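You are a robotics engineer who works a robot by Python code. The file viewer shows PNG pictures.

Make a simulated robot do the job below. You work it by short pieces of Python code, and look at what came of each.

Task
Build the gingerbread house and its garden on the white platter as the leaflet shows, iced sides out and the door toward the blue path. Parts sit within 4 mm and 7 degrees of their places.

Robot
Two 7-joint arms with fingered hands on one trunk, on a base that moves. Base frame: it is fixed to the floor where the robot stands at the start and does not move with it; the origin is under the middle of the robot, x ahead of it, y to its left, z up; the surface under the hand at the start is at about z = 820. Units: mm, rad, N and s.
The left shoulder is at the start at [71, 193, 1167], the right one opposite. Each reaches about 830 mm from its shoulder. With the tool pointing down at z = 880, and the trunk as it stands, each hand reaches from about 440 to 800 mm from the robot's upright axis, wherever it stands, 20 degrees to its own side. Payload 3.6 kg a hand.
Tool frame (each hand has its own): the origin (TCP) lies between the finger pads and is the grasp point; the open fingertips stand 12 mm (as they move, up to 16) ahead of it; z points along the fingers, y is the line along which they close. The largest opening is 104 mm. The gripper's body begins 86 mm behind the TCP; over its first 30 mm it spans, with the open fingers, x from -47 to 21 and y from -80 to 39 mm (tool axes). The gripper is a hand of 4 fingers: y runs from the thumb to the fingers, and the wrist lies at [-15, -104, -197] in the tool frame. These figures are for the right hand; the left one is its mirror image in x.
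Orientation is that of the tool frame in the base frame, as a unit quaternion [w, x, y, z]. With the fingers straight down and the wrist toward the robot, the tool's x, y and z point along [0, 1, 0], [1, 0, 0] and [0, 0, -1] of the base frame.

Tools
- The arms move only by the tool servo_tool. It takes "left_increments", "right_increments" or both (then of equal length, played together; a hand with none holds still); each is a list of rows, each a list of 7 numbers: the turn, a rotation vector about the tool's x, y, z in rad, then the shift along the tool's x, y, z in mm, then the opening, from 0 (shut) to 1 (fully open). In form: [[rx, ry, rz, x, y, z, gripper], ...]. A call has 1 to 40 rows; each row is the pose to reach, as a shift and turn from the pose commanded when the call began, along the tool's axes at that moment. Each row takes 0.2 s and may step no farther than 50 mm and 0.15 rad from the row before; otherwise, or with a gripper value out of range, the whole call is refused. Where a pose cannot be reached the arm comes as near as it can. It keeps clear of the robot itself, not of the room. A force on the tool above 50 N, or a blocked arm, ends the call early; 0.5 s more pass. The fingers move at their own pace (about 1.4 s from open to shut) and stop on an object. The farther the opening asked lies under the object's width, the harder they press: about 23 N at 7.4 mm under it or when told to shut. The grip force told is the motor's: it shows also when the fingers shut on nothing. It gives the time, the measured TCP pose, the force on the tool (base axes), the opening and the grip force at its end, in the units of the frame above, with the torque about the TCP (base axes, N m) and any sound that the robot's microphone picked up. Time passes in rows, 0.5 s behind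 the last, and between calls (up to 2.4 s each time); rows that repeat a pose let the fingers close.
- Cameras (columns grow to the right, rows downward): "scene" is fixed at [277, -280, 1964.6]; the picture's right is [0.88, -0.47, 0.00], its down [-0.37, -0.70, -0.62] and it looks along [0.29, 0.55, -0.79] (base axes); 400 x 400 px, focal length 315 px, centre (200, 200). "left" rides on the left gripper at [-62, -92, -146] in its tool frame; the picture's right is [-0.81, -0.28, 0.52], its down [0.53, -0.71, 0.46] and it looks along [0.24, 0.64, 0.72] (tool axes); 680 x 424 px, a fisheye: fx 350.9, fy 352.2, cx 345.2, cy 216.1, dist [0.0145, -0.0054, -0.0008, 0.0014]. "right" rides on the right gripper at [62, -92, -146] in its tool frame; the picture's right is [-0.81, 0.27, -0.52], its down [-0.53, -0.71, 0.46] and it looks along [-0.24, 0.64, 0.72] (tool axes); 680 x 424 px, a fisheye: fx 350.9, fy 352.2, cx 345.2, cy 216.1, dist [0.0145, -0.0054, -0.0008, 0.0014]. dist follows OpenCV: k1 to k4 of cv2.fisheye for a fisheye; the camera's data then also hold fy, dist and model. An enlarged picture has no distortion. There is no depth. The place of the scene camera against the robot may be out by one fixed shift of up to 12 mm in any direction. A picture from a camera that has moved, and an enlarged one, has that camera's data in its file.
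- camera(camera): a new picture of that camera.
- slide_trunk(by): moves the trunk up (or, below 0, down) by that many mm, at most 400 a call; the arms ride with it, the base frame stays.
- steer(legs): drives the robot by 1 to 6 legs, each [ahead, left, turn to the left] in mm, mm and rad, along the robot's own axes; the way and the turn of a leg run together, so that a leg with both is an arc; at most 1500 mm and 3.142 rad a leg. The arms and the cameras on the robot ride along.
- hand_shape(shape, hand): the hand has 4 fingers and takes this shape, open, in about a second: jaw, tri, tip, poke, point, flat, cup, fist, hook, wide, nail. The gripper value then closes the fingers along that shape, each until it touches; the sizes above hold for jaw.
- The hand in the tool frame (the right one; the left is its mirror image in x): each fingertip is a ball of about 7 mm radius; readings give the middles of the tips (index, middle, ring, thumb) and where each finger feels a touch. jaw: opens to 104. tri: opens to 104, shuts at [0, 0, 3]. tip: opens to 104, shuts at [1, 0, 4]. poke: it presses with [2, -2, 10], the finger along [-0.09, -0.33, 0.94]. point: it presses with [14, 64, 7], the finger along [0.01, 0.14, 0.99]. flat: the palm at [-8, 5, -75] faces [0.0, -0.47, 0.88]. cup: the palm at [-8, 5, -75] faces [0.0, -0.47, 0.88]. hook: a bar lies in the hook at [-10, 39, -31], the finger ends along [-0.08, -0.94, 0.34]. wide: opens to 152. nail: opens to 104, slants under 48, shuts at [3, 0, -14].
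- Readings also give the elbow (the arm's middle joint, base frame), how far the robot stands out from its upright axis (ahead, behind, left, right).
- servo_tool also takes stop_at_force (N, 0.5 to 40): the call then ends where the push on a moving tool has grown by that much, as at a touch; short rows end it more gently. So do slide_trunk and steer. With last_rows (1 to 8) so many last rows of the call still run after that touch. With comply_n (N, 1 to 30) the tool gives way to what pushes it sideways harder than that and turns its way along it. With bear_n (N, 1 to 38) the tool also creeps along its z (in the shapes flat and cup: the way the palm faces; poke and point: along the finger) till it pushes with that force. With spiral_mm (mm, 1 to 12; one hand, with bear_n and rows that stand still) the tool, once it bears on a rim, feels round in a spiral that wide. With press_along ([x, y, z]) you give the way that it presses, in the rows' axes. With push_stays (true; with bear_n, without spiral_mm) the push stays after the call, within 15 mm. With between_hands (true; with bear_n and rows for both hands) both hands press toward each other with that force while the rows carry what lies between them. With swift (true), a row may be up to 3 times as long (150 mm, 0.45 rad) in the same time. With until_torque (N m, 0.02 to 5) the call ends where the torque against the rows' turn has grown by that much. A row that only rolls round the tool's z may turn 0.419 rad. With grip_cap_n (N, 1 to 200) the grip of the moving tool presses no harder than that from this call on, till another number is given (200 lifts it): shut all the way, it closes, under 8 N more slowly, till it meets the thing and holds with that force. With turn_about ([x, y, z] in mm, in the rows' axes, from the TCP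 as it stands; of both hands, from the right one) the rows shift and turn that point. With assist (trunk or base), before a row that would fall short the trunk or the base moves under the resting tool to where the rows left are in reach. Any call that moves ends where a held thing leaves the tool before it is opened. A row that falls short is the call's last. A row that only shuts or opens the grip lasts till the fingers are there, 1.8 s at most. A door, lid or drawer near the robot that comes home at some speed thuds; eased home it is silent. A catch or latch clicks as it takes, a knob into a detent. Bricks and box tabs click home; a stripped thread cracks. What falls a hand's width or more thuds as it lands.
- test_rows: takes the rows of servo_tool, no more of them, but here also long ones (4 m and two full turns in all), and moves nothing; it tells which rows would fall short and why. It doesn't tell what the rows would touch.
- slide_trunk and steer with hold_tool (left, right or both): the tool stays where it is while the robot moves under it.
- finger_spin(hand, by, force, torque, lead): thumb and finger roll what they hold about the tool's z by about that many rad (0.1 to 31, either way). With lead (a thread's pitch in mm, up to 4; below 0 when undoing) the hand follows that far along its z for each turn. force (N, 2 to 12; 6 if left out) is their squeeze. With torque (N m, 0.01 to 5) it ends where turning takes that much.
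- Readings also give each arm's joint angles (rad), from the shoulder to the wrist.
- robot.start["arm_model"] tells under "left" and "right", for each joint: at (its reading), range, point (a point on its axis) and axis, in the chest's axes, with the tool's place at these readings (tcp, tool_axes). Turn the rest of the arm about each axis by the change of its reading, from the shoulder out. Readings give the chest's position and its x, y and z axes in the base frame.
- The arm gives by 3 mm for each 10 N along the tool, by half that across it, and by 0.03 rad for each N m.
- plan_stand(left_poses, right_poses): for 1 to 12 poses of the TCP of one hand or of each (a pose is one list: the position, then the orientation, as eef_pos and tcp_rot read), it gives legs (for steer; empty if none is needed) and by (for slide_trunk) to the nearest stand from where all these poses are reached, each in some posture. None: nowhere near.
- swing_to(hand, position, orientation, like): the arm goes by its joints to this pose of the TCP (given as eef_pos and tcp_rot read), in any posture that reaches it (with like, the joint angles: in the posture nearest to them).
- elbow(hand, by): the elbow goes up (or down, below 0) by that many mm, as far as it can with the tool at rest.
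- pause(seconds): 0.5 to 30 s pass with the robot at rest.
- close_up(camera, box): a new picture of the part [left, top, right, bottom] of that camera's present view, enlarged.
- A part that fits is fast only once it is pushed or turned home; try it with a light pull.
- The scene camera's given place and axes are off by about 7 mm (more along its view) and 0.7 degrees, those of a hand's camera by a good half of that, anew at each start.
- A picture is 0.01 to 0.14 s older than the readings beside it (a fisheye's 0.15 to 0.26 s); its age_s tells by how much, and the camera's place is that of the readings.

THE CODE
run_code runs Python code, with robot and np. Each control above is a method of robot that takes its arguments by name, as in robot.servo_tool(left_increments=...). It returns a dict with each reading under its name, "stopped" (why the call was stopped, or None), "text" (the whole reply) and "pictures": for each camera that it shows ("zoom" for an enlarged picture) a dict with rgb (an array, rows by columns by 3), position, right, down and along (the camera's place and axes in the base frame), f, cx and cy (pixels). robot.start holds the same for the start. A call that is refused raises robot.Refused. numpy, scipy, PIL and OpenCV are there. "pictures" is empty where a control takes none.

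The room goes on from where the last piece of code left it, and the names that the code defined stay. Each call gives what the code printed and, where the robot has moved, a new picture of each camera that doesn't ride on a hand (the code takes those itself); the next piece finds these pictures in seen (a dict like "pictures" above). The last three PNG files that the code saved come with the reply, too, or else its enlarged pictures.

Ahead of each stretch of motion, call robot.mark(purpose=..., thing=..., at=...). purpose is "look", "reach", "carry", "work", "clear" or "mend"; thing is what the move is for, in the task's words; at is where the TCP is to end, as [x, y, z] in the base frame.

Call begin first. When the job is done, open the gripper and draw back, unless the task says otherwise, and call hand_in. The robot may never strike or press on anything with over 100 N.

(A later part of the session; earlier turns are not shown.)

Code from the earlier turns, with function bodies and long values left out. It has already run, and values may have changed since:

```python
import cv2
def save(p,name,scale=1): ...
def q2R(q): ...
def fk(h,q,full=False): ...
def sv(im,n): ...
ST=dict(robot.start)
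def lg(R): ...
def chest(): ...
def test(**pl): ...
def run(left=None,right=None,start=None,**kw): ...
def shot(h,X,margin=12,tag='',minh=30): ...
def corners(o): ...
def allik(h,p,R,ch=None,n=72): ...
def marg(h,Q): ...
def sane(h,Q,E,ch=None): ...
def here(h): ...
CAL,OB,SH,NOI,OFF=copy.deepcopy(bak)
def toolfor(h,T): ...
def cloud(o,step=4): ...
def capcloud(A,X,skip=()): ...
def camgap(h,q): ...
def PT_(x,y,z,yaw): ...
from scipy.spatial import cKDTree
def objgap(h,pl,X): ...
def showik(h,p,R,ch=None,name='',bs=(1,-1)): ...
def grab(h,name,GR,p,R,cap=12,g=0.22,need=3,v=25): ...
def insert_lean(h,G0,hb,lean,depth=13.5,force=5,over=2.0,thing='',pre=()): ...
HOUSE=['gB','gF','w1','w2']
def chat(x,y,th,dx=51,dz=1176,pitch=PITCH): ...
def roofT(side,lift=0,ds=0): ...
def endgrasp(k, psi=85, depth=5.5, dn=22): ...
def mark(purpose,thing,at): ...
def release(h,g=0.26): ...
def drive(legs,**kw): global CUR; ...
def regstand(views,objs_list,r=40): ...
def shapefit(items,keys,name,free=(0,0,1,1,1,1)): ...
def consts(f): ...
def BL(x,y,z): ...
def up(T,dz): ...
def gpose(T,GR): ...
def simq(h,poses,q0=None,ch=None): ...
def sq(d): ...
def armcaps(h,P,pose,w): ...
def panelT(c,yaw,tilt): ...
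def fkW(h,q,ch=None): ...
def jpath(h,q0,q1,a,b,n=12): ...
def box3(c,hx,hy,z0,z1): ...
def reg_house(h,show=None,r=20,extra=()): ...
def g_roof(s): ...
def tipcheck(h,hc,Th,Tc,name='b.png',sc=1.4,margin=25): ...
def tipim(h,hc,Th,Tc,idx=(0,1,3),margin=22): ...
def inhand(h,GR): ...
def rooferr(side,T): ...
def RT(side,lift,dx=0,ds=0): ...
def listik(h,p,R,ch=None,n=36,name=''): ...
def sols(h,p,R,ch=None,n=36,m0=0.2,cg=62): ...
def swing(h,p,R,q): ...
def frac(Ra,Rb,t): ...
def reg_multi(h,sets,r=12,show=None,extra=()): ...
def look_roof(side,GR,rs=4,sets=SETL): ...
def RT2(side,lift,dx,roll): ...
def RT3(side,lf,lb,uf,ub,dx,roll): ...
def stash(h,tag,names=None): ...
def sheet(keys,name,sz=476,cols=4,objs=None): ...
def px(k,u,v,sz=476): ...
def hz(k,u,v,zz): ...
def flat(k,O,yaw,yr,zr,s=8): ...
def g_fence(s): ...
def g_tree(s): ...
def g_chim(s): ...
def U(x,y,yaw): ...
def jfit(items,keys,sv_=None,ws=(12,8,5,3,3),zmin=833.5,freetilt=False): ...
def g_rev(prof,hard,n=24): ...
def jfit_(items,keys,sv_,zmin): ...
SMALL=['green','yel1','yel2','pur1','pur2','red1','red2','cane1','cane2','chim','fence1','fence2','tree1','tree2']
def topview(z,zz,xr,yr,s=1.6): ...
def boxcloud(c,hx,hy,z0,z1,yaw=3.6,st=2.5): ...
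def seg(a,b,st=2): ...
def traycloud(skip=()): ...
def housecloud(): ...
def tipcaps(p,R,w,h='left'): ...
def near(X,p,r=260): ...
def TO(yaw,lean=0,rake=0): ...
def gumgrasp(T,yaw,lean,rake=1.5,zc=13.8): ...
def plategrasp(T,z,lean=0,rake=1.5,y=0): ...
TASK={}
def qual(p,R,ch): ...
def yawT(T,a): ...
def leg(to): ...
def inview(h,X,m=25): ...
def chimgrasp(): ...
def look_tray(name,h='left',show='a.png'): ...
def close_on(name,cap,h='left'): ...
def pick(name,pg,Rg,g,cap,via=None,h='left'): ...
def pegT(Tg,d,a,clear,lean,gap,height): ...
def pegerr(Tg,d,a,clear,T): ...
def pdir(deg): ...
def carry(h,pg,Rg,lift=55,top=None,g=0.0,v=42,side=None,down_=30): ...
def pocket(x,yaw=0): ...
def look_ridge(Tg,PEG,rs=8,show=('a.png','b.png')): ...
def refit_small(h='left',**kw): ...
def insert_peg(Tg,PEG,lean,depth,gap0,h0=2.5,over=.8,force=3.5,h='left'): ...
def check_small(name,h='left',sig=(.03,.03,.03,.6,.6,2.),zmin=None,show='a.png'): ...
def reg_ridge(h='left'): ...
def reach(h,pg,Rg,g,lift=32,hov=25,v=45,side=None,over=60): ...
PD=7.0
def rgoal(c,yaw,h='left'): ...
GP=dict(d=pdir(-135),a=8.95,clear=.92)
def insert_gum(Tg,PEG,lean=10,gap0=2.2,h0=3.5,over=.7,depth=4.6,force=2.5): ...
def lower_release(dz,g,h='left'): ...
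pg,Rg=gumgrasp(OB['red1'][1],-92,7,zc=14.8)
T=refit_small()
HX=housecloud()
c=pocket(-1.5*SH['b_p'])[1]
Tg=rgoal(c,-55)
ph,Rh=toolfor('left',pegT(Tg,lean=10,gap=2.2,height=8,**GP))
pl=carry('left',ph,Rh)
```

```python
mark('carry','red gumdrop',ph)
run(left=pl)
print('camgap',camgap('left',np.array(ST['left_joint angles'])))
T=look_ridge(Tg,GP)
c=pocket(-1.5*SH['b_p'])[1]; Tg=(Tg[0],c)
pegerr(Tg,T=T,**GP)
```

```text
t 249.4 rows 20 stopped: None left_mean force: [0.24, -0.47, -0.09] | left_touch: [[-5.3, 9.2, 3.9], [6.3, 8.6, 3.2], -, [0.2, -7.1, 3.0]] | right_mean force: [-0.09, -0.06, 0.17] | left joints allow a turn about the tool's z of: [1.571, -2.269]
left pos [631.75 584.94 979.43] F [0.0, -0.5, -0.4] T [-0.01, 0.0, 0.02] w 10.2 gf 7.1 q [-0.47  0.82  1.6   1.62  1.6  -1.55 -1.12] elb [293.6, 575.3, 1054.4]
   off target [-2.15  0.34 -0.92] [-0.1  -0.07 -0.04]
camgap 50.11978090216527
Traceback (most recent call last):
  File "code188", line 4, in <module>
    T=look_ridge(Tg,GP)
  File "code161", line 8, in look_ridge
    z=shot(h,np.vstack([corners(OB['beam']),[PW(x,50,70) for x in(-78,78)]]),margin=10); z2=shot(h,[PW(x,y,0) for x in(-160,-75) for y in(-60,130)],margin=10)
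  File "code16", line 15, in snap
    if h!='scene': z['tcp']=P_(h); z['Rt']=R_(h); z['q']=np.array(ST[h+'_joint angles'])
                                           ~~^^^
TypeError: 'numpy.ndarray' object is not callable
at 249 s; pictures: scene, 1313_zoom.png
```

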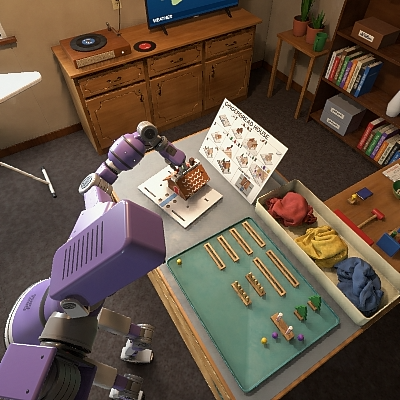

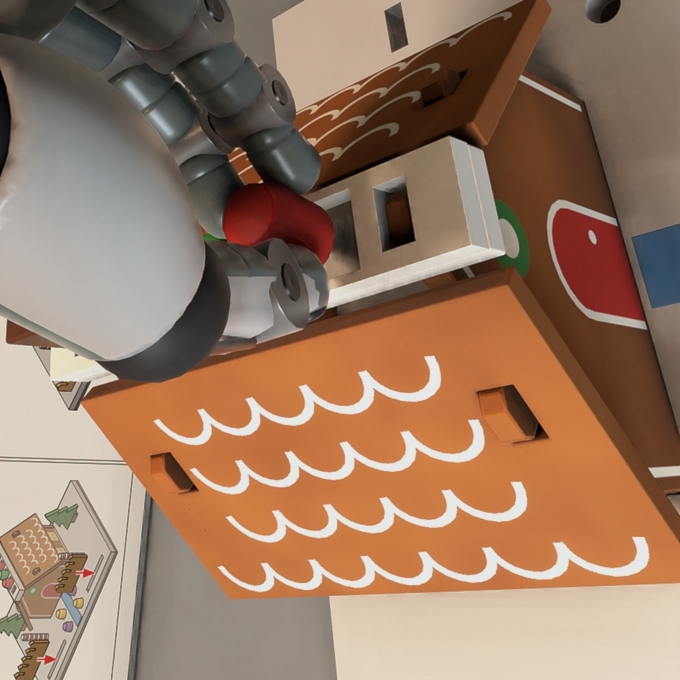

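```python
def R_(h): return q2R(ST[h+'_tcp_rot'])
FUN={k:v for k,v in globals().items() if callable(v) and not k.startswith('__')}
def fixfun():
    for k,v in FUN.items():
        if not callable(globals().get(k)): globals()[k]=v; print('restored',k)
T=look_ridge(Tg,GP)
cc=pocket(-1.5*SH['b_p'])[1]; Tg=(Tg[0],cc)
pegerr(Tg,T=T,**GP)
print(sorted(FUN))
```

```text
register left n 1368 inl 0.83 hand is off its reading by [-0.42  0.35  0.15] [-0.25  0.19  0.02]
fit held red1 n 33 of 38 med 0.26 inl 0.97 rot [-0.08  0.01  0.07] t [ 0.14 -0.02 -0.15] sd [0.57 0.62 2.54] [0.88 0.21 0.88]
   axis in tool [ 0.08  0.02 -1.  ] pinch point off [0.39 0.29 0.34] turned by [-1.73  1.81 -0.52] tilt 10.7
   pinch centre in tool [1.16 3.86 2.87] touch y 2.87 -> shift along view -0.01
fit beam n 148 of 156 med 0.21 inl 0.89 rot [-0.    0.01  0.04] t [ 0.16 -0.17 -0.07] sd [0.11 0.11 0.13] [0.15 0.14 0.18]
   low edge: gap 2.08 side -1.71 height 7.17 | lean along 10.4 across -2.5 yaw 0.2 | centre off [-0.54  1.98  8.79]
['BA', 'BL', 'G', 'PT_', 'PW', 'P_', 'R2q', 'RL', 'RT', 'RT2', 'RT3', 'R_', 'Rot', 'Rz', 'TO', 'Tgoal', 'U', '_b3', '_mark', '_orth', '_refit_small', '_upd', 'addm', 'addview', 'allik', 'armcaps', 'best', 'box3', 'boxcloud', 'brief', 'cKDTree', 'cal', 'camR', 'camgap', 'capcap', 'capcloud', 'carry', 'chat', 'check_scene', 'check_small', 'chest', 'chimgrasp', 'circ', 'close_on', 'cloud', 'coarse', 'consts', 'corners', 'dT', 'dav', 'dense', 'down', 'drawcaps', 'drive', 'edge', 'endgrasp', 'eres', 'ex_', 'f', 'finish_lean', 'fish', 'fit', 'fixc', 'fixp', 'fk', 'fkW', 'flat', 'footerr', 'frac', 'g_beam', 'g_chim', 'g_fence', 'g_gable', 'g_plat', 'g_rev', 'g_roof', 'g_tree', 'g_wall', 'gaussian_filter', 'geom', 'gn', 'gpose', 'grab', 'gsearch', 'gumgrasp', 'hand_caps', 'handgap',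 'heldT', 'here', 'hit', 'hold', 'housecloud', 'hz', 'ik', 'inhand', 'inpoly', 'insert_gum', 'insert_lean', 'insert_peg', 'inset', 'inview', 'jfit', 'jfit_', 'jpath', 'keep', 'leanT', 'least_squares', 'leg', 'lerp', 'lg', 'listik', 'look_pick', 'look_place', 'look_ridge', 'look_roof', 'look_tray', 'lowedge', 'lower_release', 'm2', 'map_coordinates', 'marg', 'mark', 'match_all', 'mfit', 'mk', 'mkmask', 'model_pts', 'mosaic', 'msk', 'mul', 'near', 'objgap', 'occluded', 'overlay', 'panelT', 'pdir', 'pegT', 'pegerr', 'pick', 'plan', 'plategrasp', 'pnp', 'pocket', 'pose7', 'proj', 'px', 'q2R', 'qual', 'quiet', 'ray', 'reach', 'rect', 'rectify', 'refit_held', 'refit_small', 'reg_house', 'reg_multi', 'reg_ridge', 'regcam', 'register', 'regstand', 'release', 'rematch', 'res', 'res2', 'rgoal', 'rodr', 'rolled', 'roofT', 'rooferr', 'rows', 'run', 'sa', 'sane', 'save', 'search', 'seg', 'segdist', 'sethold', 'setplat', 'shapefit', 'sheet', 'shot', 'showik', 'simik', 'simq', 'smooth', 'snap', 'sols', 'sp', 'sq', 'st', 'stash', 'sv', 'swing', 'test', 'timed', 'tipcaps', 'tipcheck', 'tipdraw', 'tipim', 'tipres', 'tipshot', 'toRd', 'toW', 'toolfor', 'toolof', 'toolof0', 'topview', 'touches', 'traycloud', 'tri', 'up', 'upd', 'vis_pts', 'wcam', 'wcaps', 'yawT', 'yawed', 'zoom']
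at 249 s; pictures: a.png
```

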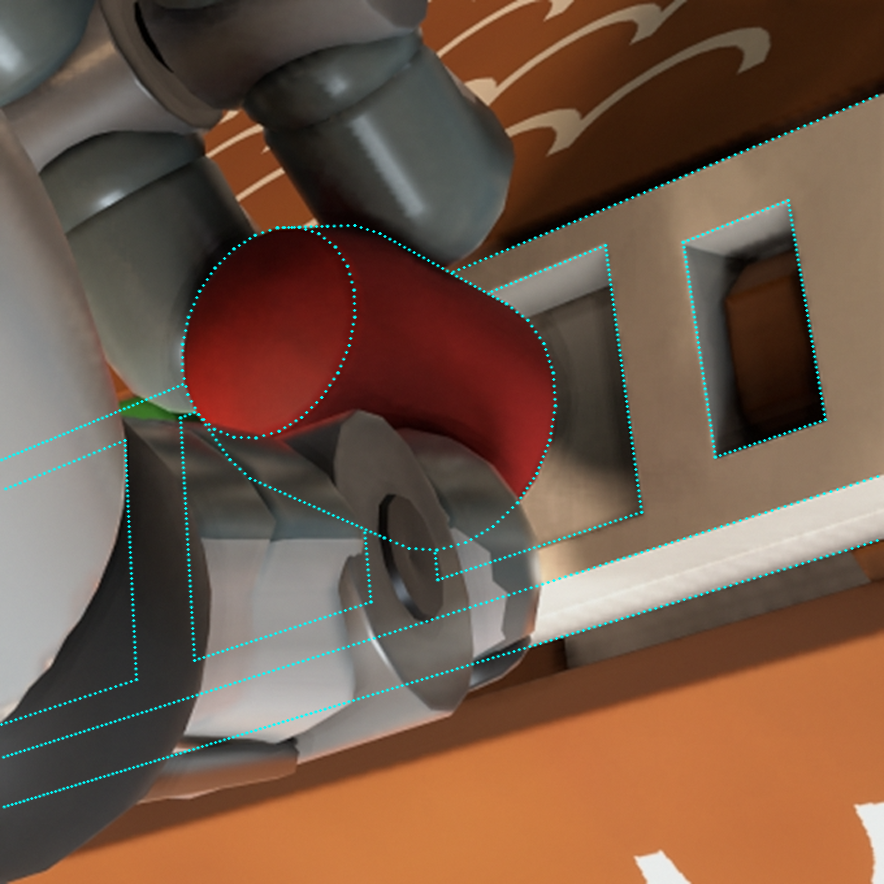

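```python
mark('carry','red gumdrop',toolfor('left',Tg)[0])
r=insert_gum(Tg,GP)
T=refit_small(others=[OB['beam']]+[OB[n] for n in HOUSE if n in SMALL]); pegerr(Tg,T=T,**GP)
```

```text
t 251.6 rows 9 stopped: None left_touch: [[-4.8, 9.3, 4.5], [5.9, 9.5, 3.1], -, [-0.4, -7.0, 2.7]] | left joints allow a turn about the tool's z of: [1.222, -2.967]
left pos [635.17 585.45 967.43] F [0.1, 1.0, 0.0] T [0.0, 0.0, -0.01] w 10.1 gf 7.1 q [-0.45  0.9   1.56  1.41  1.7  -1.63 -1.13] elb [318.1, 574.7, 1065.6]
   off target [ 0.69 -0.43  0.87] [ 0.21 -0.36  0.  ]
fit held red1 n 22 of 22 med 0.12 inl 0.95 rot [ 0.07  0.06 -0.05] t [-0.    0.01 -0.  ] sd [1.77 2.32 2.85] [0.98 0.44 1.11]
   axis in tool [ 0.07  0.01 -1.  ] pinch point off [-0.13 -0.04  0.12] turned by [-0.7   0.51 -1.07] tilt 1.2
   pinch centre in tool [1.1  3.78 2.93] touch y 2.99 -> shift along view 0.03
   low edge: gap 0.79 side 1.04 height -3.87 | lean along 0.4 across -1.1 yaw 1.0 | centre off [ 0.64 -0.83 -3.81]
at 252 s; pictures: scene, a.png
```

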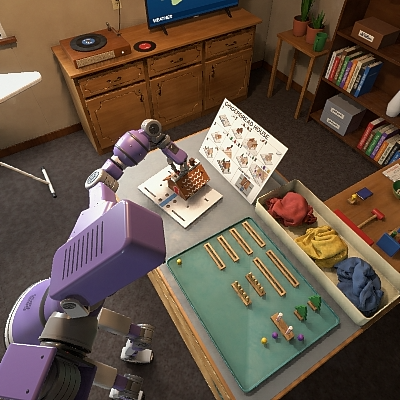

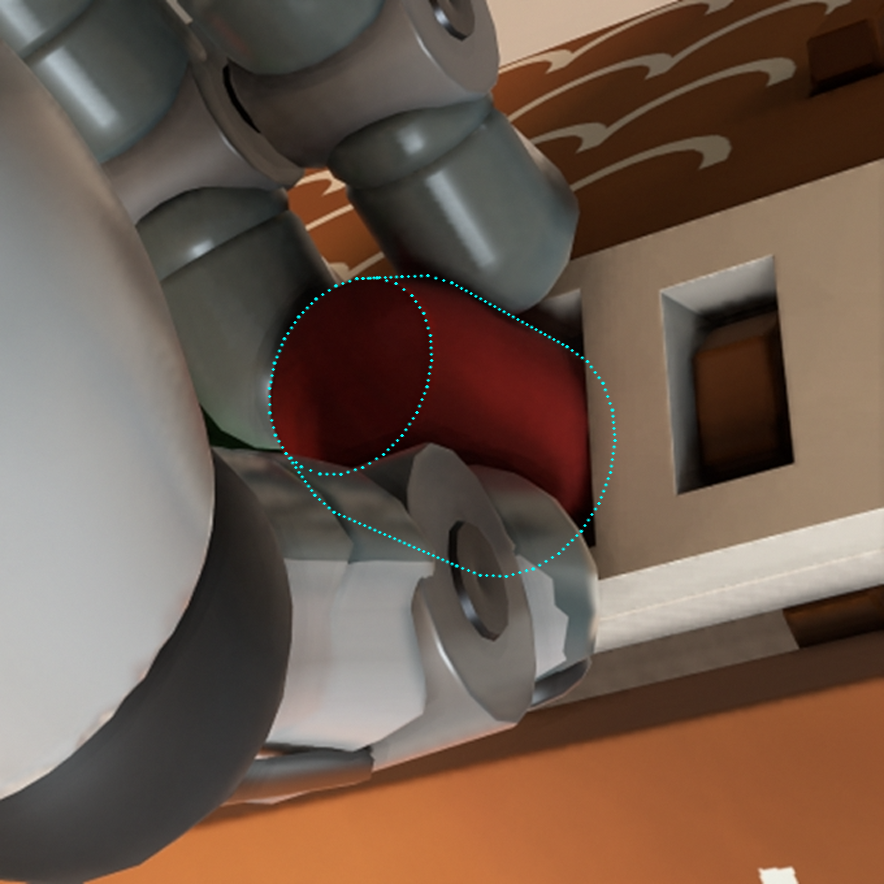

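```python
lower_release(1.2,.24)
OB['red1']=('gum',(np.eye(3),Tg[1]-[0,0,PD])); HOUSE.append('red1')
reg_ridge(); check_small('red1')
```

```text
t 253.3 None w 24.0 touch None F [0.9, 0.0, 0.8] []
register left n 1270 inl 0.84 hand is off its reading by [ 1.84  0.79 -1.13] [-0.22  0.2  -0.06]
fit red1 n 81 of 87 med 0.40 inl 0.70 rot [ 0.16  0.12 -0.03] t [-0.29  0.    0.37] sd [0.49 0.46 1.57] [0.28 0.18 0.26]
   red1 off its place by [-0.27  0.09  0.37] tilt 0.2
at 253 s; pictures: scene, a.png
```

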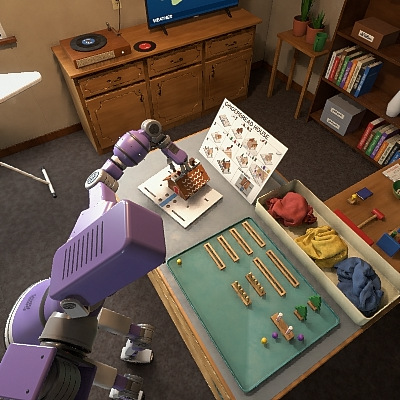

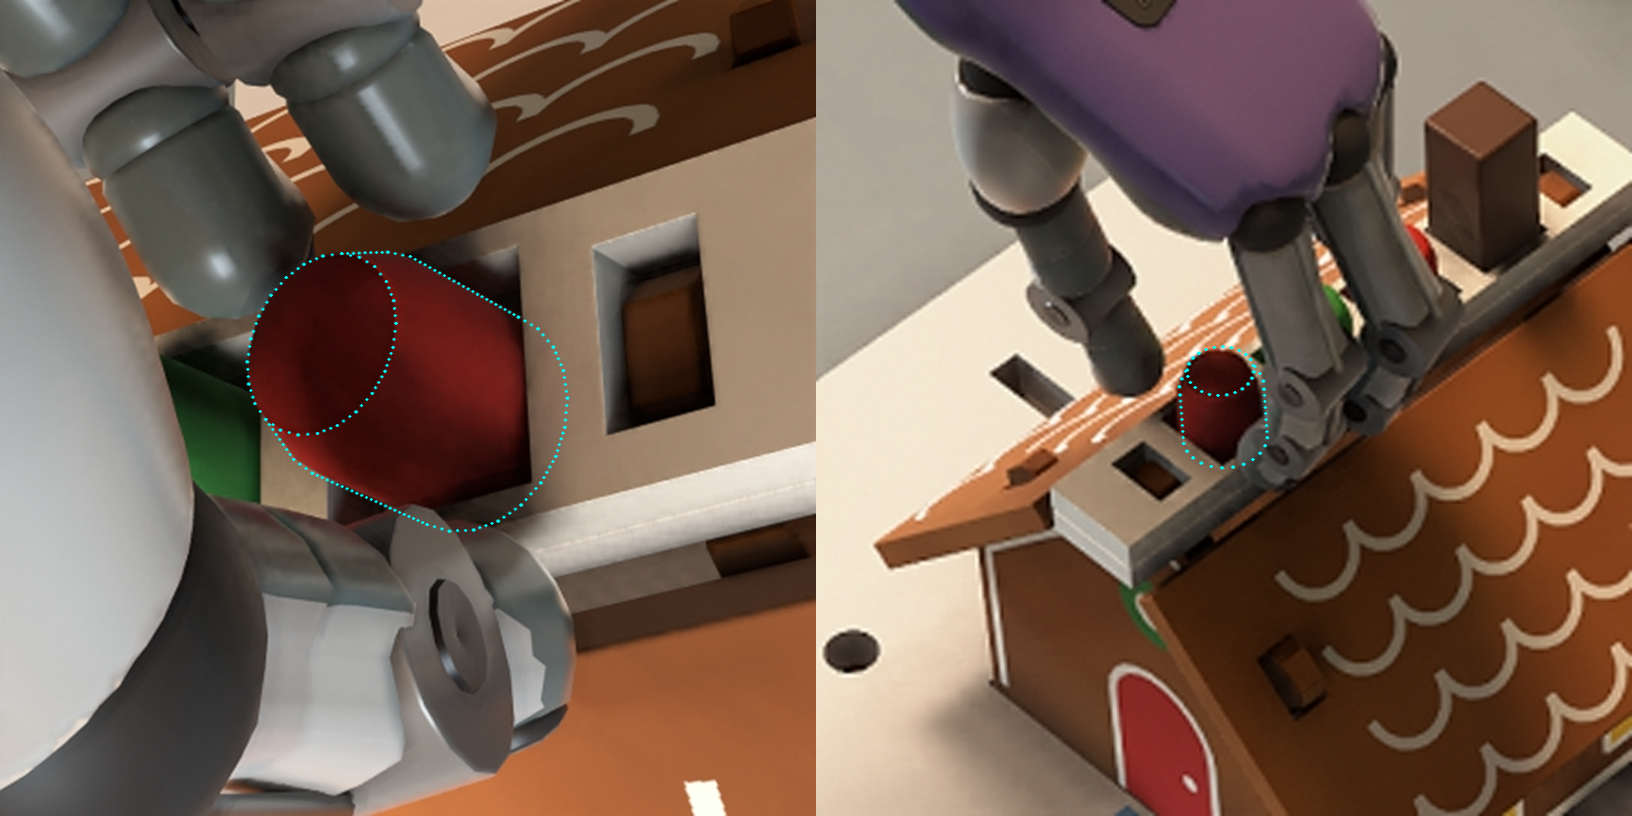

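```python
HX=housecloud()
for k,v in TASK.items(): print(k,[ (np.round(x[0]),np.round(np.degrees(np.arctan2(x[1][1,1],x[1][0,1])))) if isinstance(x,tuple) else x for x in v] if isinstance(v,(list,tuple)) else v)
for n in SMALL:
    if n not in HOUSE: print(n,OB[n][1][1],np.degrees(lg(OB[n][1][0])))
print(ST['chest position'],chest())
z=robot.camera(camera='left')['pictures']['left']; save(z,'a.png',1.5)
```

```text
chim [(array([772., 209., 856.]), np.float64(-79.0)), (array([712., 607., 979.]), np.float64(-73.0))]
red2 [(array([724.,   7., 840.]), np.float64(-93.0)), (array([687., 600., 963.]), np.float64(-80.0))]
green [(array([847.,  29., 840.]), np.float64(-93.0)), (array([662., 592., 963.]), np.float64(-80.0))]
red1 [(array([659.,  41., 840.]), np.float64(-93.0)), (array([637., 585., 963.]), np.float64(-80.0))]
cane1 [(array([ 681., -100.,  889.]), np.float64(-40.0)), (array([571., 657., 893.]), np.float64(43.0))]
cane2 [(array([ 684., -151.,  889.]), np.float64(-40.0)), (array([625., 486., 893.]), np.float64(-15.0))]
tree1 [(array([ 763., -121.,  894.]), np.float64(4.0)), (array([643., 714., 898.]), np.float64(18.0))]
tree2 [(array([ 828., -116.,  894.]), np.float64(4.0)), (array([717., 482., 898.]), np.float64(18.0))]
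yel1 [(array([476., 263., 840.]), np.float64(-115.0)), (array([550., 529., 851.]), np.float64(-80.0))]
pur1 [(array([ 642., -137.,  840.]), np.float64(-87.0)), (array([587., 541., 850.]), np.float64(-88.0))]
pur2 [(array([ 716., -184.,  840.]), np.float64(-50.0)), (array([533., 579., 851.]), np.float64(-50.0))]
yel2 [(array([ 599., -135.,  840.]), np.float64(-61.0)), (array([571., 591., 850.]), np.float64(-86.0))]
fence1 [(array([622.,  41., 848.]), np.float64(3.0)), (array([510., 643., 852.]), np.float64(18.0))]
fence2 [(array([687.,  45., 848.]), np.float64(3.0)), (array([568., 462., 852.]), np.float64(18.0))]
yel1 [475.54 261.89 822.8 ] [ 0.   0.  -0.5]
yel2 [ 600.52 -135.    822.8 ] [0.  0.  0.1]
pur1 [ 643.71 -138.09  822.8 ] [0.   0.   0.22]
pur2 [ 716.37 -184.74  822.8 ] [ 0.   0.  -0.4]
cane1 [ 681.83 -101.03  822.8 ] [0.   0.   3.56]
cane2 [ 684.95 -151.21  822.8 ] [ 0.   0.  -0.6]
fence1 [622.54  40.91 822.8 ] [0.   0.   3.41]
fence2 [687.45  44.86 822.8 ] [0.   0.   3.48]
tree1 [ 763.3  -121.22  822.8 ] [0.   0.   3.73]
tree2 [ 828.36 -117.34  822.8 ] [0.  0.  3.7]
[141.8, 135.7, 1172.3] (array([ 142.44,  136.03, 1172.3 ]), array([[ 0.7 ,  0.6 ,  0.38],
       [-0.52,  0.8 , -0.29],
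       [-0.48,  0.  ,  0.88]]))
at 253 s; pictures: a.png
```

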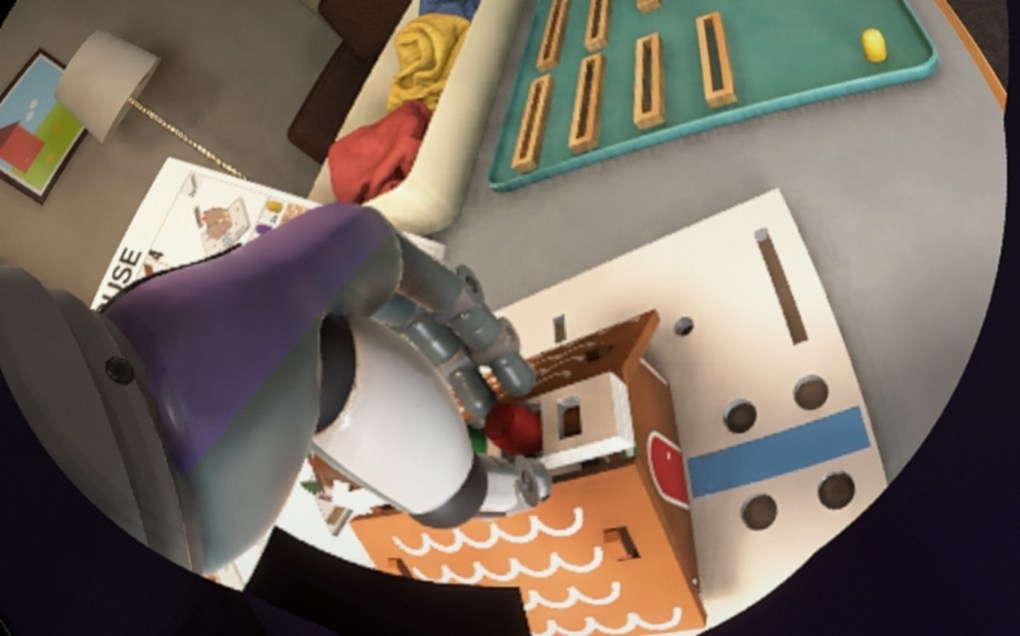

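```python
z=shot('scene',np.vstack([corners(OB[n]) for n in('cane1','cane2','tree1','tree2','yel2','pur2')]),margin=4,minh=20)
sv(cv2.resize(z['rgb'],(900,900),interpolation=cv2.INTER_CUBIC),'a.png')
z=robot.close_up(camera='scene',box=[195,95,290,205])['pictures']['zoom']; sv(cv2.resize(z['rgb'],None,fx=1.8,fy=1.8,interpolation=cv2.INTER_CUBIC),'b.png')
TX=traycloud(['cane1'])
for yaw in(-60,-50,-40,-30,-20):
    pg,Rg=gumgrasp(OB['cane1'][1],yaw,0,zc=63)
    pl=reach('left',pg,Rg,.26,lift=34,hov=22,over=50)
    d=simq('left',pl+[(pg,Rg)])
    print(yaw,sq(d),'cam end',round(camgap('left',d['q'])),'gap',round(capcloud(tipcaps(pg,Rg,27),near(TX,pg))[0],1),len(pl))
```

```text
-60 q [-0.9   2.47  1.05  1.56  1.25 -0.59  0.74] err 0.1 marg 0.09 step 0.18 cam 43 q6 0.59 elb 1073 ext (341, 498) cam end 93 gap 8.0 22
-50 q [-0.92  2.49  1.09  1.6   1.07 -0.72  1.04] err 0.0 marg 0.08 step 0.19 cam 43 q6 0.71 elb 1072 ext (331, 498) cam end 93 gap 10.9 22
-40 q [-0.95  2.51  1.14  1.62  0.97 -0.87  1.25] err 0.0 marg 0.06 step 0.2 cam 43 q6 0.83 elb 1070 ext (321, 498) cam end 93 gap 14.8 22
-30 q [-1.    2.53  1.22  1.62  0.91 -1.04  1.41] err 0.1 marg 0.03 step 0.22 cam 43 q6 0.93 elb 1068 ext (312, 498) cam end 93 gap 19.2 22
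-20 q [-1.03  2.54  1.26  1.6   0.89 -1.19  1.56] err 22.2 marg 0.03 step 0.23 cam 43 q6 1.04 elb 1067 ext (304, 498) cam end 93 gap 24.1 22
at 253 s; pictures: a.png, b.png
```

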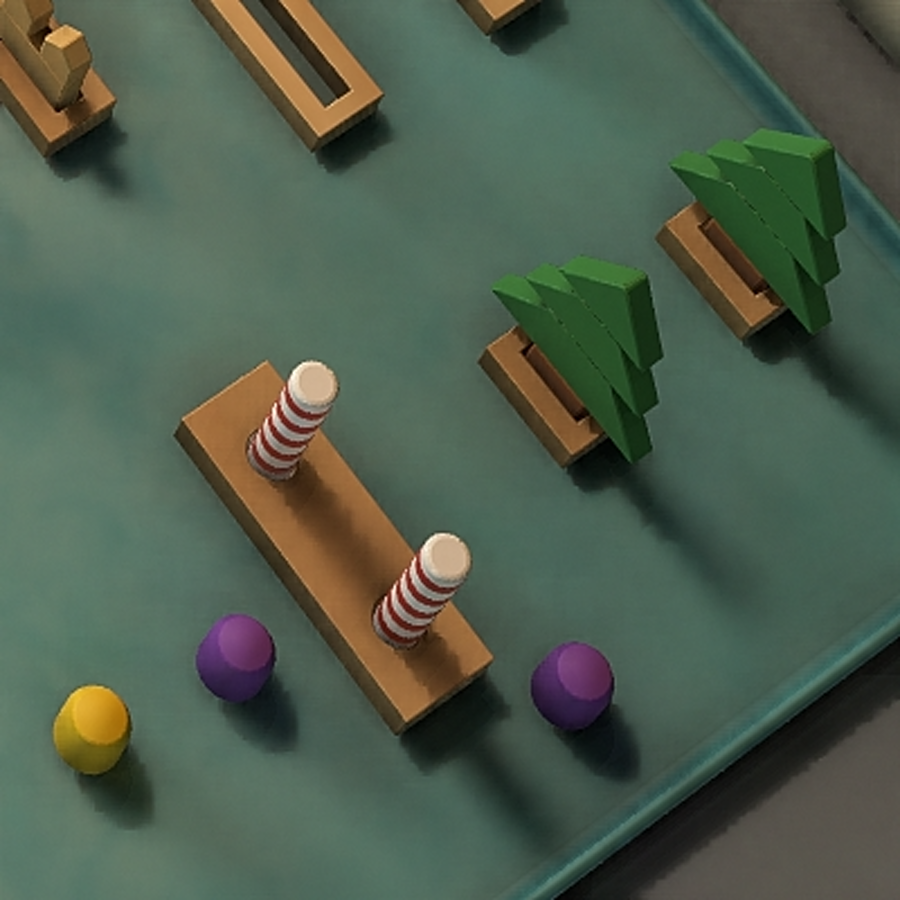

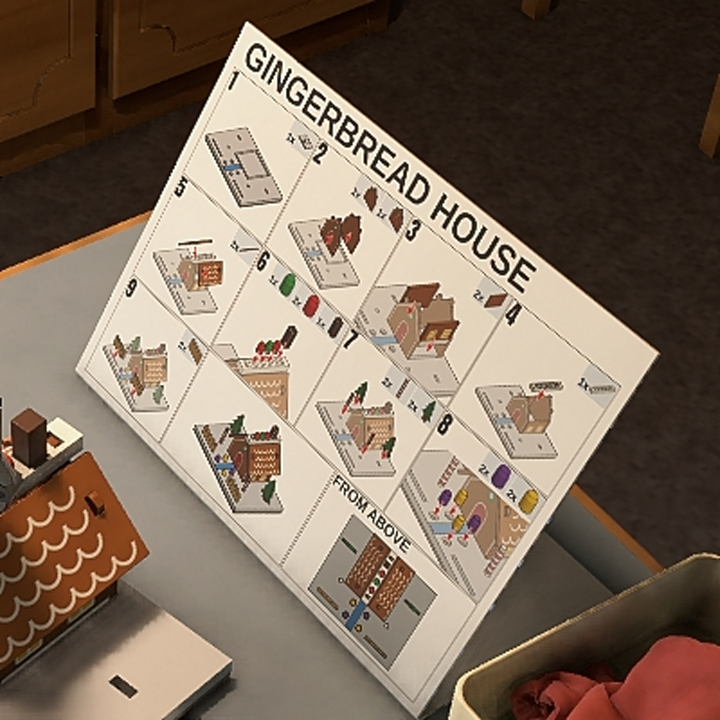

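```python
print([j['range'] for j in robot.start['arm_model']['left']['joints']] if 'joints' in robot.start['arm_model']['left'] else robot.start['arm_model']['left'].keys())
for n in('cane1','cane2'):
  for yaw in(-70,-50,-30):
    pg,Rg=gumgrasp(OB[n][1],yaw,0,zc=63); showik('left',pg,Rg,name='%s %d'%(n,yaw),bs=(-1,))
CL=PT_(SH['p_cx'],SH['p_cy'],0,0); CR=PT_(SH['p_cx'],-SH['p_cy'],0,0)
for nm,C_,ys in(('L',CL,(-70,-50,-30,-10,10,20,30,43,55)),('R',CR,(-100,-80,-60,-45,-30,-15,-7,0,10,20))):
  for yaw in ys:
    out=[]
    for lean in(0,-6,6):
        pg,Rg=gumgrasp((np.eye(3),C_[1]-[0,0,11]),yaw,lean,zc=63)
        out.append((round(capcloud(tipcaps(pg,Rg,9),near(HX,pg))[0],1),round(capcloud(tipcaps(pg,Rg,20),near(HX,pg))[0],1)))
    print(nm,yaw,out)
    pg,Rg=gumgrasp((np.eye(3),C_[1]-[0,0,11]),yaw,0,zc=63); showik('left',pg,Rg,name='     ',bs=(-1,))
```

```text
dict_keys(['at', 'range', 'point', 'axis', 'slides', 'tcp', 'tool_axes'])
cane1 -70 left ext 479 | q6-1: n 31 margin 1.01 q [ 1.65  0.7  -1.18  1.5   1.15 -0.99  0.16] elbow [ 571.  284. 1070.] camgap 93
cane1 -50 left ext 460 | q6-1: n 27 margin 0.91 q [ 1.74  0.71 -1.35  1.6   0.89 -1.06  0.75] elbow [ 575.  279. 1086.] camgap 93
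cane1 -30 left ext 456 | q6-1: n 25 margin 0.85 q [ 1.99  0.64 -1.71  1.62  0.84 -1.14  1.32] elbow [ 583.  251. 1138.] camgap 93
cane2 -70 left ext 512 | q6-1: n 35 margin 0.98 q [ 1.88  0.57 -1.51  1.31  1.3  -0.82  0.21] elbow [ 577.  233. 1112.] camgap 93
cane2 -50 left ext 495 | q6-1: n 32 margin 0.96 q [ 1.9   0.55 -1.55  1.41  0.97 -0.96  0.8 ] elbow [ 577.  227. 1115.] camgap 93
cane2 -30 left ext 494 | q6-1: n 31 margin 0.87 q [ 1.97  0.48 -1.67  1.42  0.86 -1.14  1.26] elbow [ 573.  202. 1131.] camgap 93
L -70 [(-2.6, -5.6), (-3.2, -6.2), (-2.0, -5.1)]
      left ext 564 | q6-1: n 57 margin 0.45 q [ 2.1   2.12 -1.88  0.91  2.38 -1.53 -1.9 ] elbow [ 329.  588. 1149.] camgap 67
L -50 [(-3.4, -5.9), (-2.3, -5.0), (-4.1, -7.1)]
      left ext 535 | q6-1: n 64 margin 0.57 q [ 0.57  1.97 -1.91  1.15 -2.25 -1.31 -2.44] elbow [ 436.  529. 1257.] camgap 89
L -30 [(-3.0, -5.9), (-2.4, -5.1), (-3.6, -6.6)]
      left ext 499 | q6-1: n 70 margin 0.60 q [-0.55  0.66  1.51  1.39  1.68 -1.38 -1.01] elbow [ 242.  570. 1048.] camgap 63
L -10 [(-2.5, -4.0), (-1.9, -3.5), (-3.0, -4.8)]
      left ext 461 | q6-1: n 52 margin 0.67 q [-0.48  0.55  1.53  1.6   1.43 -1.29 -0.59] elbow [ 219.  555. 1022.] camgap 80
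L 10 [(-0.9, -1.3), (-0.2, -0.8), (-1.4, -1.9)]
      left ext 425 | q6-1: n 53 margin 0.73 q [-0.39  0.48  1.53  1.77  1.12 -1.28 -0.16] elbow [210. 538. 996.] camgap 91
L 20 [(0.3, 0.7), (0.9, 1.3), (-0.3, -0.0)]
      left ext 409 | q6-1: n 51 margin 0.67 q [-0.38  0.47  1.5   1.85  0.98 -1.29  0.07] elbow [207. 535. 993.] camgap 93
L 30 [(1.6, 2.5), (2.2, 3.1), (1.0, 2.0)]
      left ext 396 | q6-1: n 51 margin 0.61 q [-0.38  0.46  1.47  1.9   0.83 -1.32  0.3 ] elbow [208. 534. 990.] camgap 93
L 43 [(3.6, 5.6), (4.2, 6.2), (3.1, 5.2)]
      left ext 384 | q6-1: n 51 margin 0.56 q [-0.37  0.48  1.42  1.96  0.67 -1.41  0.58] elbow [215. 534. 988.] camgap 93
L 55 [(5.8, 8.9), (6.3, 9.3), (5.4, 8.5)]
      left ext 379 | q6-1: n 54 margin 0.53 q [-0.51  0.55  1.35  1.98  0.61 -1.44  0.94] elbow [ 214.  555. 1023.] camgap 93
R -100 [(-1.2, -4.7), (-1.1, -4.7), (-1.2, -4.7)]
      left ext 504 | q6-1: n 38 margin 0.53 q [ 2.12  1.96 -1.84  1.36  2.27 -1.48 -1.81] elbow [ 378.  574. 1150.] camgap 67
R -80 [(-2.0, -5.7), (-2.1, -5.7), (-2.0, -5.8)]
      left ext 478 | q6-1: n 55 margin 0.52 q [-0.63  0.99  1.22  1.5   1.99 -1.45 -1.4 ] elbow [ 333.  579. 1090.] camgap 56
R -60 [(-0.1, -1.1), (-0.2, -1.2), (-0.0, -1.0)]
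      left ext 446 | q6-1: n 52 margin 0.65 q [-0.5   0.83  1.25  1.67  1.78 -1.36 -1.02] elbow [ 297.  572. 1053.] camgap 64
R -45 [(2.6, 3.3), (2.4, 3.2), (2.7, 3.4)]
      left ext 418 | q6-1: n 51 margin 0.70 q [-0.45  0.74  1.27  1.81  1.6  -1.3  -0.73] elbow [ 275.  565. 1032.] camgap 75
R -30 [(5.3, 7.3), (5.2, 7.2), (5.4, 7.4)]
      left ext 389 | q6-1: n 47 margin 0.58 q [-0.3   0.63  1.28  1.93  1.35 -1.35 -0.44] elbow [264. 543. 993.] camgap 82
R -15 [(4.9, 7.6), (4.5, 7.3), (5.4, 8.0)]
      left ext 362 | q6-1: n 44 margin 0.46 q [-0.32  0.59  1.26  2.05  1.15 -1.3  -0.12] elbow [251. 540. 989.] camgap 91
R -7 [(3.3, 5.3), (2.9, 5.0), (3.9, 5.8)]
      left ext 348 | q6-1: n 44 margin 0.41 q [-0.32  0.58  1.24  2.11  1.04 -1.3   0.06] elbow [248. 539. 987.] camgap 93
R 0 [(2.1, 3.5), (1.6, 3.0), (2.7, 4.0)]
      left ext 337 | q6-1: n 45 margin 0.36 q [-0.32  0.57  1.22  2.15  0.94 -1.32  0.22] elbow [247. 538. 987.] camgap 93
R 10 [(0.6, 1.2), (-0.0, 0.6), (1.3, 1.8)]
      left ext 324 | q6-1: n 45 margin 0.31 q [-0.32  0.58  1.18  2.2   0.8  -1.37  0.45] elbow [249. 538. 987.] camgap 93
R 20 [(-0.8, -0.9), (-1.3, -1.4), (-0.2, -0.2)]
      left ext 315 | q6-1: n 46 margin 0.27 q [ 1.85  2.28 -1.77  2.24  0.74 -0.91  1.33] elbow [ 282.  591. 1196.] camgap 93
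at 253 s; pictures: none, as the robot has not moved
```

```python
print(robot.start['arm_model']['left']['range'])
for n,yaw,zc in(('cane1',-50,63),('cane1',-40,63),('cane2',-50,63),('cane2',-40,63),('pur2',-50,14.8),('yel2',-60,14.8)):
    pg,Rg=gumgrasp(OB[n][1],yaw,0,zc=zc)
    Q,E,d=allik('left',pg,Rg,n=72); m=(Q[:,5]<0)&(Q[:,0]<0.6)&sane('left',Q,E)
    print(n,yaw); 
    for q,e in list(zip(Q[m],E[m]))[::3]: print('    ',q,e.round(),round(marg('left',q),2))
    pl=reach('left',pg,Rg,.26,lift=34,hov=22,over=50); test(left=pl+[(pg,Rg,.26)])
```

```text
[[-1.15192, 2.96706], [-0.40143, 2.56563], [-2.56563, 2.56563], [0.03491, 2.51327], [-2.86234, 2.86234], [-2.00713, 2.00713], [-3.00197, 3.00197]]
cane1 -50
     [-1.08  2.44  1.34  1.6   1.01 -0.85  0.93] [ 585.  272. 1153.] 0.07
     [-0.87  2.51  1.01  1.6   1.09 -0.68  1.07] [ 582.  255. 1201.] 0.06
every row is in reach
cane1 -40
     [-1.08  2.47  1.33  1.62  0.92 -0.97  1.17] [ 584.  261. 1155.] 0.08
     [-0.87  2.54  1.01  1.62  1.   -0.8   1.31] [ 580.  244. 1203.] 0.02
every row is in reach
cane2 -50
every row is in reach
cane2 -40
left hand would fall short: row 19, 20, 21, 22, 23, 24 (row 19: joint 1, 2 at its end (1 is at the shoulder); short by 11.0 mm and 0.0 rad; another posture of the arm reaches the last pose; with assist the robot looks for a place from which the rows are in reach)
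pur2 -50
every row is in reach
yel2 -60
every row is in reach
at 253 s; pictures: scene
```

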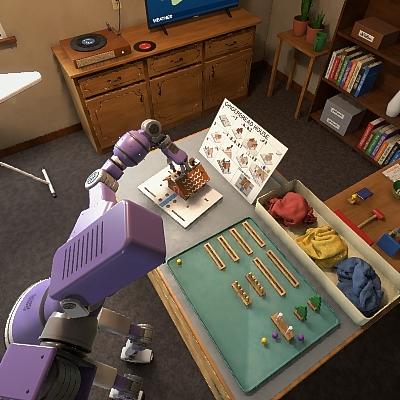

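```python
p0,R0=here('left'); q0=np.array(ST['left_joint angles'])
up0=(p0+[0,0,45],R0)
d=simq('left',[(p0+[0,0,20],R0),up0]); qa=d['q']; print(sq(d))
ALL=np.vstack([traycloud(),HX]); trA=cKDTree(ALL)
for yaw in(-55,-45):
  pg,Rg=gumgrasp(OB['cane1'][1],yaw,0,zc=63); 
  for hv in(45,):
    pe=pg+[0,0,hv]
    Q,E,dd=allik('left',pe,Rg,n=72); m=(Q[:,5]<0)&(Q[:,0]>0.6)&sane('left',Q,E)
    for q,e in list(zip(Q[m],E[m]))[::2]:
        J=jpath('left',qa,q,up0,(pe,Rg),n=16); P=np.array([j[0] for j in J]); u=(pe-up0[0])/np.linalg.norm(pe-up0[0]); dv=P-up0[0]; dev=np.linalg.norm(dv-np.outer(dv@u,u),axis=1)
        gap=min(capcloud(tipcaps(j[0],j[1],27),ALL[::3])[0] for j in J[1:-1])
        el=[fk('left',qa+(q-qa)*t,chest()) for t in(0.5,)]
        print(yaw,q,e.round(),'marg %.2f dev %.0f minz %.0f maxz %.0f gap %.0f tilt %.0f cam %.0f'%(marg('left',q),dev.max(),P[:,2].min(),P[:,2].max(),gap,max(np.degrees(np.arccos(-j[1][2,2])) for j in J),min(camgap('left',qa+(q-qa)*t) for t in np.linspace(0,1,9))),P[8].round())
```

```text
q [-0.57  0.96  1.68  1.39  1.76 -1.67 -1.09] err 0.0 marg 0.33 step 0.07 cam 40 q6 1.65 elb 1077 ext (498, 499)
-55 [ 1.58  0.64 -0.96  1.61  0.88 -1.27  0.47] [ 565.  270. 1054.] marg 0.74 dev 169 minz 809 maxz 1010 gap -10 tilt 26 cam 40 [693. 250. 809.]
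-55 [ 1.72  0.7  -1.17  1.61  0.97 -1.16  0.56] [ 575.  279. 1086.] marg 0.84 dev 159 minz 821 maxz 1010 gap -9 tilt 26 cam 40 [701. 219. 821.]
-55 [ 1.87  0.73 -1.39  1.61  1.05 -1.05  0.63] [ 582.  283. 1119.] marg 0.90 dev 152 minz 829 maxz 1010 gap -7 tilt 27 cam 40 [704. 183. 832.]
-55 [ 2.04  0.74 -1.63  1.61  1.13 -0.94  0.71] [ 585.  283. 1153.] marg 0.90 dev 147 minz 835 maxz 1010 gap -5 tilt 28 cam 40 [703. 144. 841.]
-55 [ 2.2   0.72 -1.86  1.61  1.2  -0.82  0.77] [ 584.  278. 1186.] marg 0.70 dev 145 minz 836 maxz 1010 gap -4 tilt 30 cam 40 [698. 104. 849.]
-55 [ 2.34  0.67 -2.08  1.61  1.27 -0.7   0.83] [ 580.  268. 1219.] marg 0.48 dev 145 minz 836 maxz 1010 gap -7 tilt 33 cam 40 [687.  62. 856.]
-55 [ 2.47  0.6  -2.28  1.61  1.34 -0.57  0.89] [ 572.  255. 1249.] marg 0.28 dev 145 minz 833 maxz 1010 gap -7 tilt 36 cam 40 [671.  20. 862.]
-55 [ 2.56  0.52 -2.46  1.61  1.41 -0.44  0.95] [ 560.  237. 1276.] marg 0.11 dev 149 minz 828 maxz 1010 gap -7 tilt 40 cam 40 [651. -21. 868.]
-55 [ 1.26 -0.29  0.27  1.61 -0.12 -1.7  -0.51] [406.  78. 964.] marg 0.11 dev 312 minz 673 maxz 1010 gap -35 tilt 25 cam 40 [591. 395. 683.]
-55 [ 1.24 -0.17  0.14  1.61  0.02 -1.7  -0.38] [426. 105. 954.] marg 0.23 dev 295 minz 688 maxz 1010 gap -37 tilt 26 cam 40 [600. 386. 697.]
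-55 [ 1.23  0.07 -0.11  1.61  0.28 -1.67 -0.12] [468. 158. 951.] marg 0.34 dev 258 minz 721 maxz 1010 gap -44 tilt 27 cam 40 [624. 363. 728.]
-55 [ 1.25  0.19 -0.24  1.61  0.4  -1.62  0.01] [489. 184. 958.] marg 0.39 dev 240 minz 738 maxz 1010 gap -35 tilt 27 cam 40 [638. 349. 744.]
-55 [ 1.29  0.31 -0.38  1.61  0.52 -1.56  0.12] [509. 208. 971.] marg 0.44 dev 222 minz 755 maxz 1010 gap -27 tilt 26 cam 40 [651. 333. 759.]
-55 [ 1.35  0.42 -0.52  1.61  0.63 -1.49  0.23] [528. 230. 989.] marg 0.52 dev 205 minz 772 maxz 1010 gap -16 tilt 26 cam 40 [665. 313. 774.]
-55 [ 1.42  0.52 -0.68  1.61  0.74 -1.41  0.33] [ 545.  249. 1012.] marg 0.60 dev 189 minz 789 maxz 1010 gap -11 tilt 26 cam 40 [678. 291. 789.]
-55 [ 1.52  0.6  -0.86  1.61  0.83 -1.32  0.43] [ 559.  264. 1039.] marg 0.69 dev 175 minz 803 maxz 1010 gap -11 tilt 25 cam 40 [689. 265. 803.]
-45 [ 1.59  0.62 -0.99  1.64  0.77 -1.35  0.69] [ 565.  263. 1054.] marg 0.66 dev 174 minz 803 maxz 1010 gap -10 tilt 28 cam 40 [685. 251. 803.]
-45 [ 1.73  0.68 -1.19  1.64  0.85 -1.25  0.78] [ 575.  271. 1086.] marg 0.76 dev 163 minz 815 maxz 1010 gap -9 tilt 28 cam 40 [692. 219. 815.]
-45 [ 1.88  0.71 -1.42  1.64  0.94 -1.15  0.87] [ 582.  275. 1120.] marg 0.86 dev 155 minz 823 maxz 1010 gap -8 tilt 29 cam 40 [695. 183. 826.]
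-45 [ 2.05  0.72 -1.65  1.64  1.01 -1.04  0.96] [ 585.  274. 1155.] marg 0.87 dev 150 minz 829 maxz 1010 gap -7 tilt 31 cam 40 [694. 145. 835.]
-45 [ 2.21  0.69 -1.87  1.64  1.08 -0.92  1.04] [ 584.  269. 1189.] marg 0.69 dev 148 minz 830 maxz 1010 gap -6 tilt 32 cam 40 [688. 104. 844.]
-45 [ 2.35  0.64 -2.09  1.64  1.15 -0.8   1.11] [ 579.  259. 1222.] marg 0.48 dev 148 minz 831 maxz 1010 gap -6 tilt 35 cam 40 [678.  62. 851.]
-45 [ 2.47  0.57 -2.28  1.64  1.2  -0.68  1.19] [ 570.  245. 1253.] marg 0.29 dev 148 minz 828 maxz 1010 gap -7 tilt 38 cam 40 [663.  20. 857.]
-45 [ 2.57  0.48 -2.45  1.64  1.26 -0.56  1.26] [ 557.  228. 1280.] marg 0.11 dev 152 minz 823 maxz 1010 gap -9 tilt 42 cam 40 [643. -21. 863.]
-45 [ 1.22 -0.25  0.16  1.64 -0.17 -1.67 -0.28] [406.  89. 954.] marg 0.15 dev 313 minz 671 maxz 1010 gap -33 tilt 27 cam 40 [589. 393. 682.]
-45 [ 1.23  0.12 -0.21  1.64  0.22 -1.66  0.11] [473. 167. 951.] marg 0.34 dev 257 minz 722 maxz 1010 gap -38 tilt 29 cam 40 [624. 359. 728.]
-45 [ 1.26  0.23 -0.34  1.64  0.34 -1.63  0.24] [495. 192. 962.] marg 0.38 dev 239 minz 739 maxz 1010 gap -34 tilt 29 cam 40 [638. 344. 744.]
-45 [ 1.32  0.35 -0.48  1.64  0.46 -1.57  0.36] [516. 214. 978.] marg 0.43 dev 220 minz 757 maxz 1010 gap -23 tilt 29 cam 40 [651. 325. 760.]
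-45 [ 1.39  0.45 -0.63  1.64  0.57 -1.51  0.48] [535. 234. 999.] marg 0.50 dev 203 minz 774 maxz 1010 gap -16 tilt 28 cam 40 [664. 304. 775.]
-45 [ 1.48  0.54 -0.8   1.64  0.67 -1.43  0.59] [ 551.  251. 1025.] marg 0.57 dev 187 minz 789 maxz 1010 gap -11 tilt 28 cam 40 [675. 279. 789.]
at 253 s; pictures: none, as the robot has not moved
```

```python
def famA(pg,Rg):
    Q,E,d=allik('left',pg,Rg,n=144); 
    if not len(Q): return 'none'
    m=(Q[:,5]<0)&(Q[:,0]<0.6)&sane('left',Q,E)
    if not m.any(): return 'noA'
    i=marg('left',Q[m]).argmax(); return 'A %s marg %.2f'%(Q[m][i],marg('left',Q[m])[i])
C=[('cane1',gumgrasp(OB['cane1'][1],-50,0,zc=63)),('cane2',gumgrasp(OB['cane2'][1],-60,0,zc=63)),('cane2',gumgrasp(OB['cane2'][1],-80,0,zc=63))]
C+=[(n+' %d'%l,plategrasp(OB[n][1],68,l)) for n in('tree1','tree2') for l in(-15,0,15)]
C+=[('yel2',gumgrasp(OB['yel2'][1],-60,20,zc=14.8)),('pur1',gumgrasp(OB['pur1'][1],-86,20,zc=14.8)),('pur2',gumgrasp(OB['pur2'][1],-50,0,zc=14.8)),('yel1',gumgrasp(OB['yel1'][1],-115,0,zc=14.8))]
C+=[(n,plategrasp(OB[n][1],22,0,5)) for n in('fence1','fence2')]
for n,(pg,Rg) in C:
    print(n,famA(pg,Rg)); showik('left',pg,Rg,name='      ',bs=(-1,))
    pl=reach('left',pg,Rg,.26,lift=34,hov=22,over=50); test(left=pl+[(pg,Rg,.26)])
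```

```text
cane1 A [-1.01  2.45  1.23  1.6   1.04 -0.79  0.98] marg 0.11
       left ext 460 | q6-1: n 27 margin 0.91 q [ 1.74  0.71 -1.35  1.6   0.89 -1.06  0.75] elbow [ 575.  279. 1086.] camgap 93
every row is in reach
cane2 noA
       left ext 502 | q6-1: n 33 margin 0.97 q [ 1.89  0.57 -1.53  1.37  1.11 -0.87  0.52] elbow [ 577.  232. 1114.] camgap 93
left hand would fall short: row 21, 22, 23, 24 (row 21: joint 1, 2 at its end (1 is at the shoulder); short by 7.0 mm and 0.0 rad; another posture of the arm reaches the last pose; with assist the robot looks for a place from which the rows are in reach)
cane2 noA
       left ext 525 | q6-1: n 37 margin 0.96 q [ 1.93  0.56 -1.59  1.22  1.57 -0.77 -0.13] elbow [ 578.  228. 1123.] camgap 93
left hand would fall short: row 20, 21, 22, 23, 24 (row 20: joint 1, 2 at its end (1 is at the shoulder); short by 7.0 mm and 0.0 rad; another posture of the arm reaches the last pose; with assist the robot looks for a place from which the rows are in reach)
tree1 -15 noA
       left ext 517 | q6-1: n 35 margin 0.85 q [ 1.98  0.51 -1.71  1.27  0.84 -1.16  1.79] elbow [ 576.  212. 1134.] camgap 93
every row is in reach
tree1 0 noA
       left ext 553 | q6-1: n 35 margin 0.71 q [ 2.06  0.31 -1.84  1.02  1.01 -1.28  1.58] elbow [ 558.  153. 1152.] camgap 93
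every row is in reach
tree1 15 noA
       left ext 593 | q6-1: n 37 margin 0.45 q [ 1.93  0.05 -1.54  0.55  0.75 -1.46  1.2 ] elbow [ 512.   84. 1119.] camgap 93
left hand would fall short: row 16, 17, 18, 19, 20, 21, 22, 23 (row 16: joint 2 at its end (1 is at the shoulder); short by 20.0 mm and 0.017 rad; another posture of the arm reaches the last pose; with assist the robot looks for a place from which the rows are in reach)
tree2 -15 noA
       left ext 564 | q6-1: n 45 margin 0.83 q [ 1.93  0.43 -1.61  0.92  0.89 -1.02  1.52] elbow [ 568.  187. 1122.] camgap 93
every row is in reach
tree2 0 noA
       left ext 597 | q6-1: n 56 margin 0.44 q [ 1.79  0.09 -0.82  0.47  0.23 -1.24  1.04] elbow [ 521.  103. 1096.] camgap 93
every row is in reach
tree2 15 none
       left ext 635
left hand would fall short: row 17, 18, 19, 20, 21, 22, 23, 24 (row 17: joint 2 at its end (1 is at the shoulder); short by 38.0 mm and 0.052 rad; the last pose is in reach with the trunk moved by -250.0 mm; with assist the robot looks for a place from which the rows are in reach)
yel2 noA
       left ext 435 | q6-1: n 20 margin 0.79 q [ 1.87  0.48 -1.74  1.72  0.58 -1.21  0.99] elbow [ 569.  206. 1099.] camgap 93
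every row is in reach
pur1 noA
       left ext 460 | q6-1: n 20 margin 0.91 q [ 1.41  0.54 -1.03  1.6   0.69 -1.04 -0.05] elbow [ 539.  253. 1002.] camgap 93
every row is in reach
pur2 noA
       left ext 549 | q6-1: n 36 margin 0.78 q [ 1.85  0.38 -1.6   1.04  1.06 -0.79  0.64] elbow [ 559.  175. 1096.] camgap 93
every row is in reach
yel1 A [-0.18  0.75  0.66  2.29  1.61 -1.58 -1.17] marg 0.23
       left ext 303 | q6-1: n 38 margin 0.23 q [ 2.45  2.04 -2.31  2.29  1.82 -1.09 -1.24] elbow [ 357.  575. 1099.] camgap 78
every row is in reach
fence1 A [-0.96  2.4   0.98  2.1   0.75 -1.51  2.26] marg 0.17
       left ext 349 | q6-1: n 21 margin 0.41 q [ 2.1   0.78 -2.06  2.1   0.71 -1.57  2.2 ] elbow [ 584.  298. 1156.] camgap 93
every row is in reach
fence2 A [-0.91  2.36  0.93  1.92  0.77 -1.33  2.11] marg 0.20
       left ext 393 | q6-1: n 23 margin 0.57 q [ 2.06  0.85 -1.98  1.92  0.7  -1.43  2.  ] elbow [ 582.  319. 1148.] camgap 93
every row is in reach
at 253 s; pictures: scene
```

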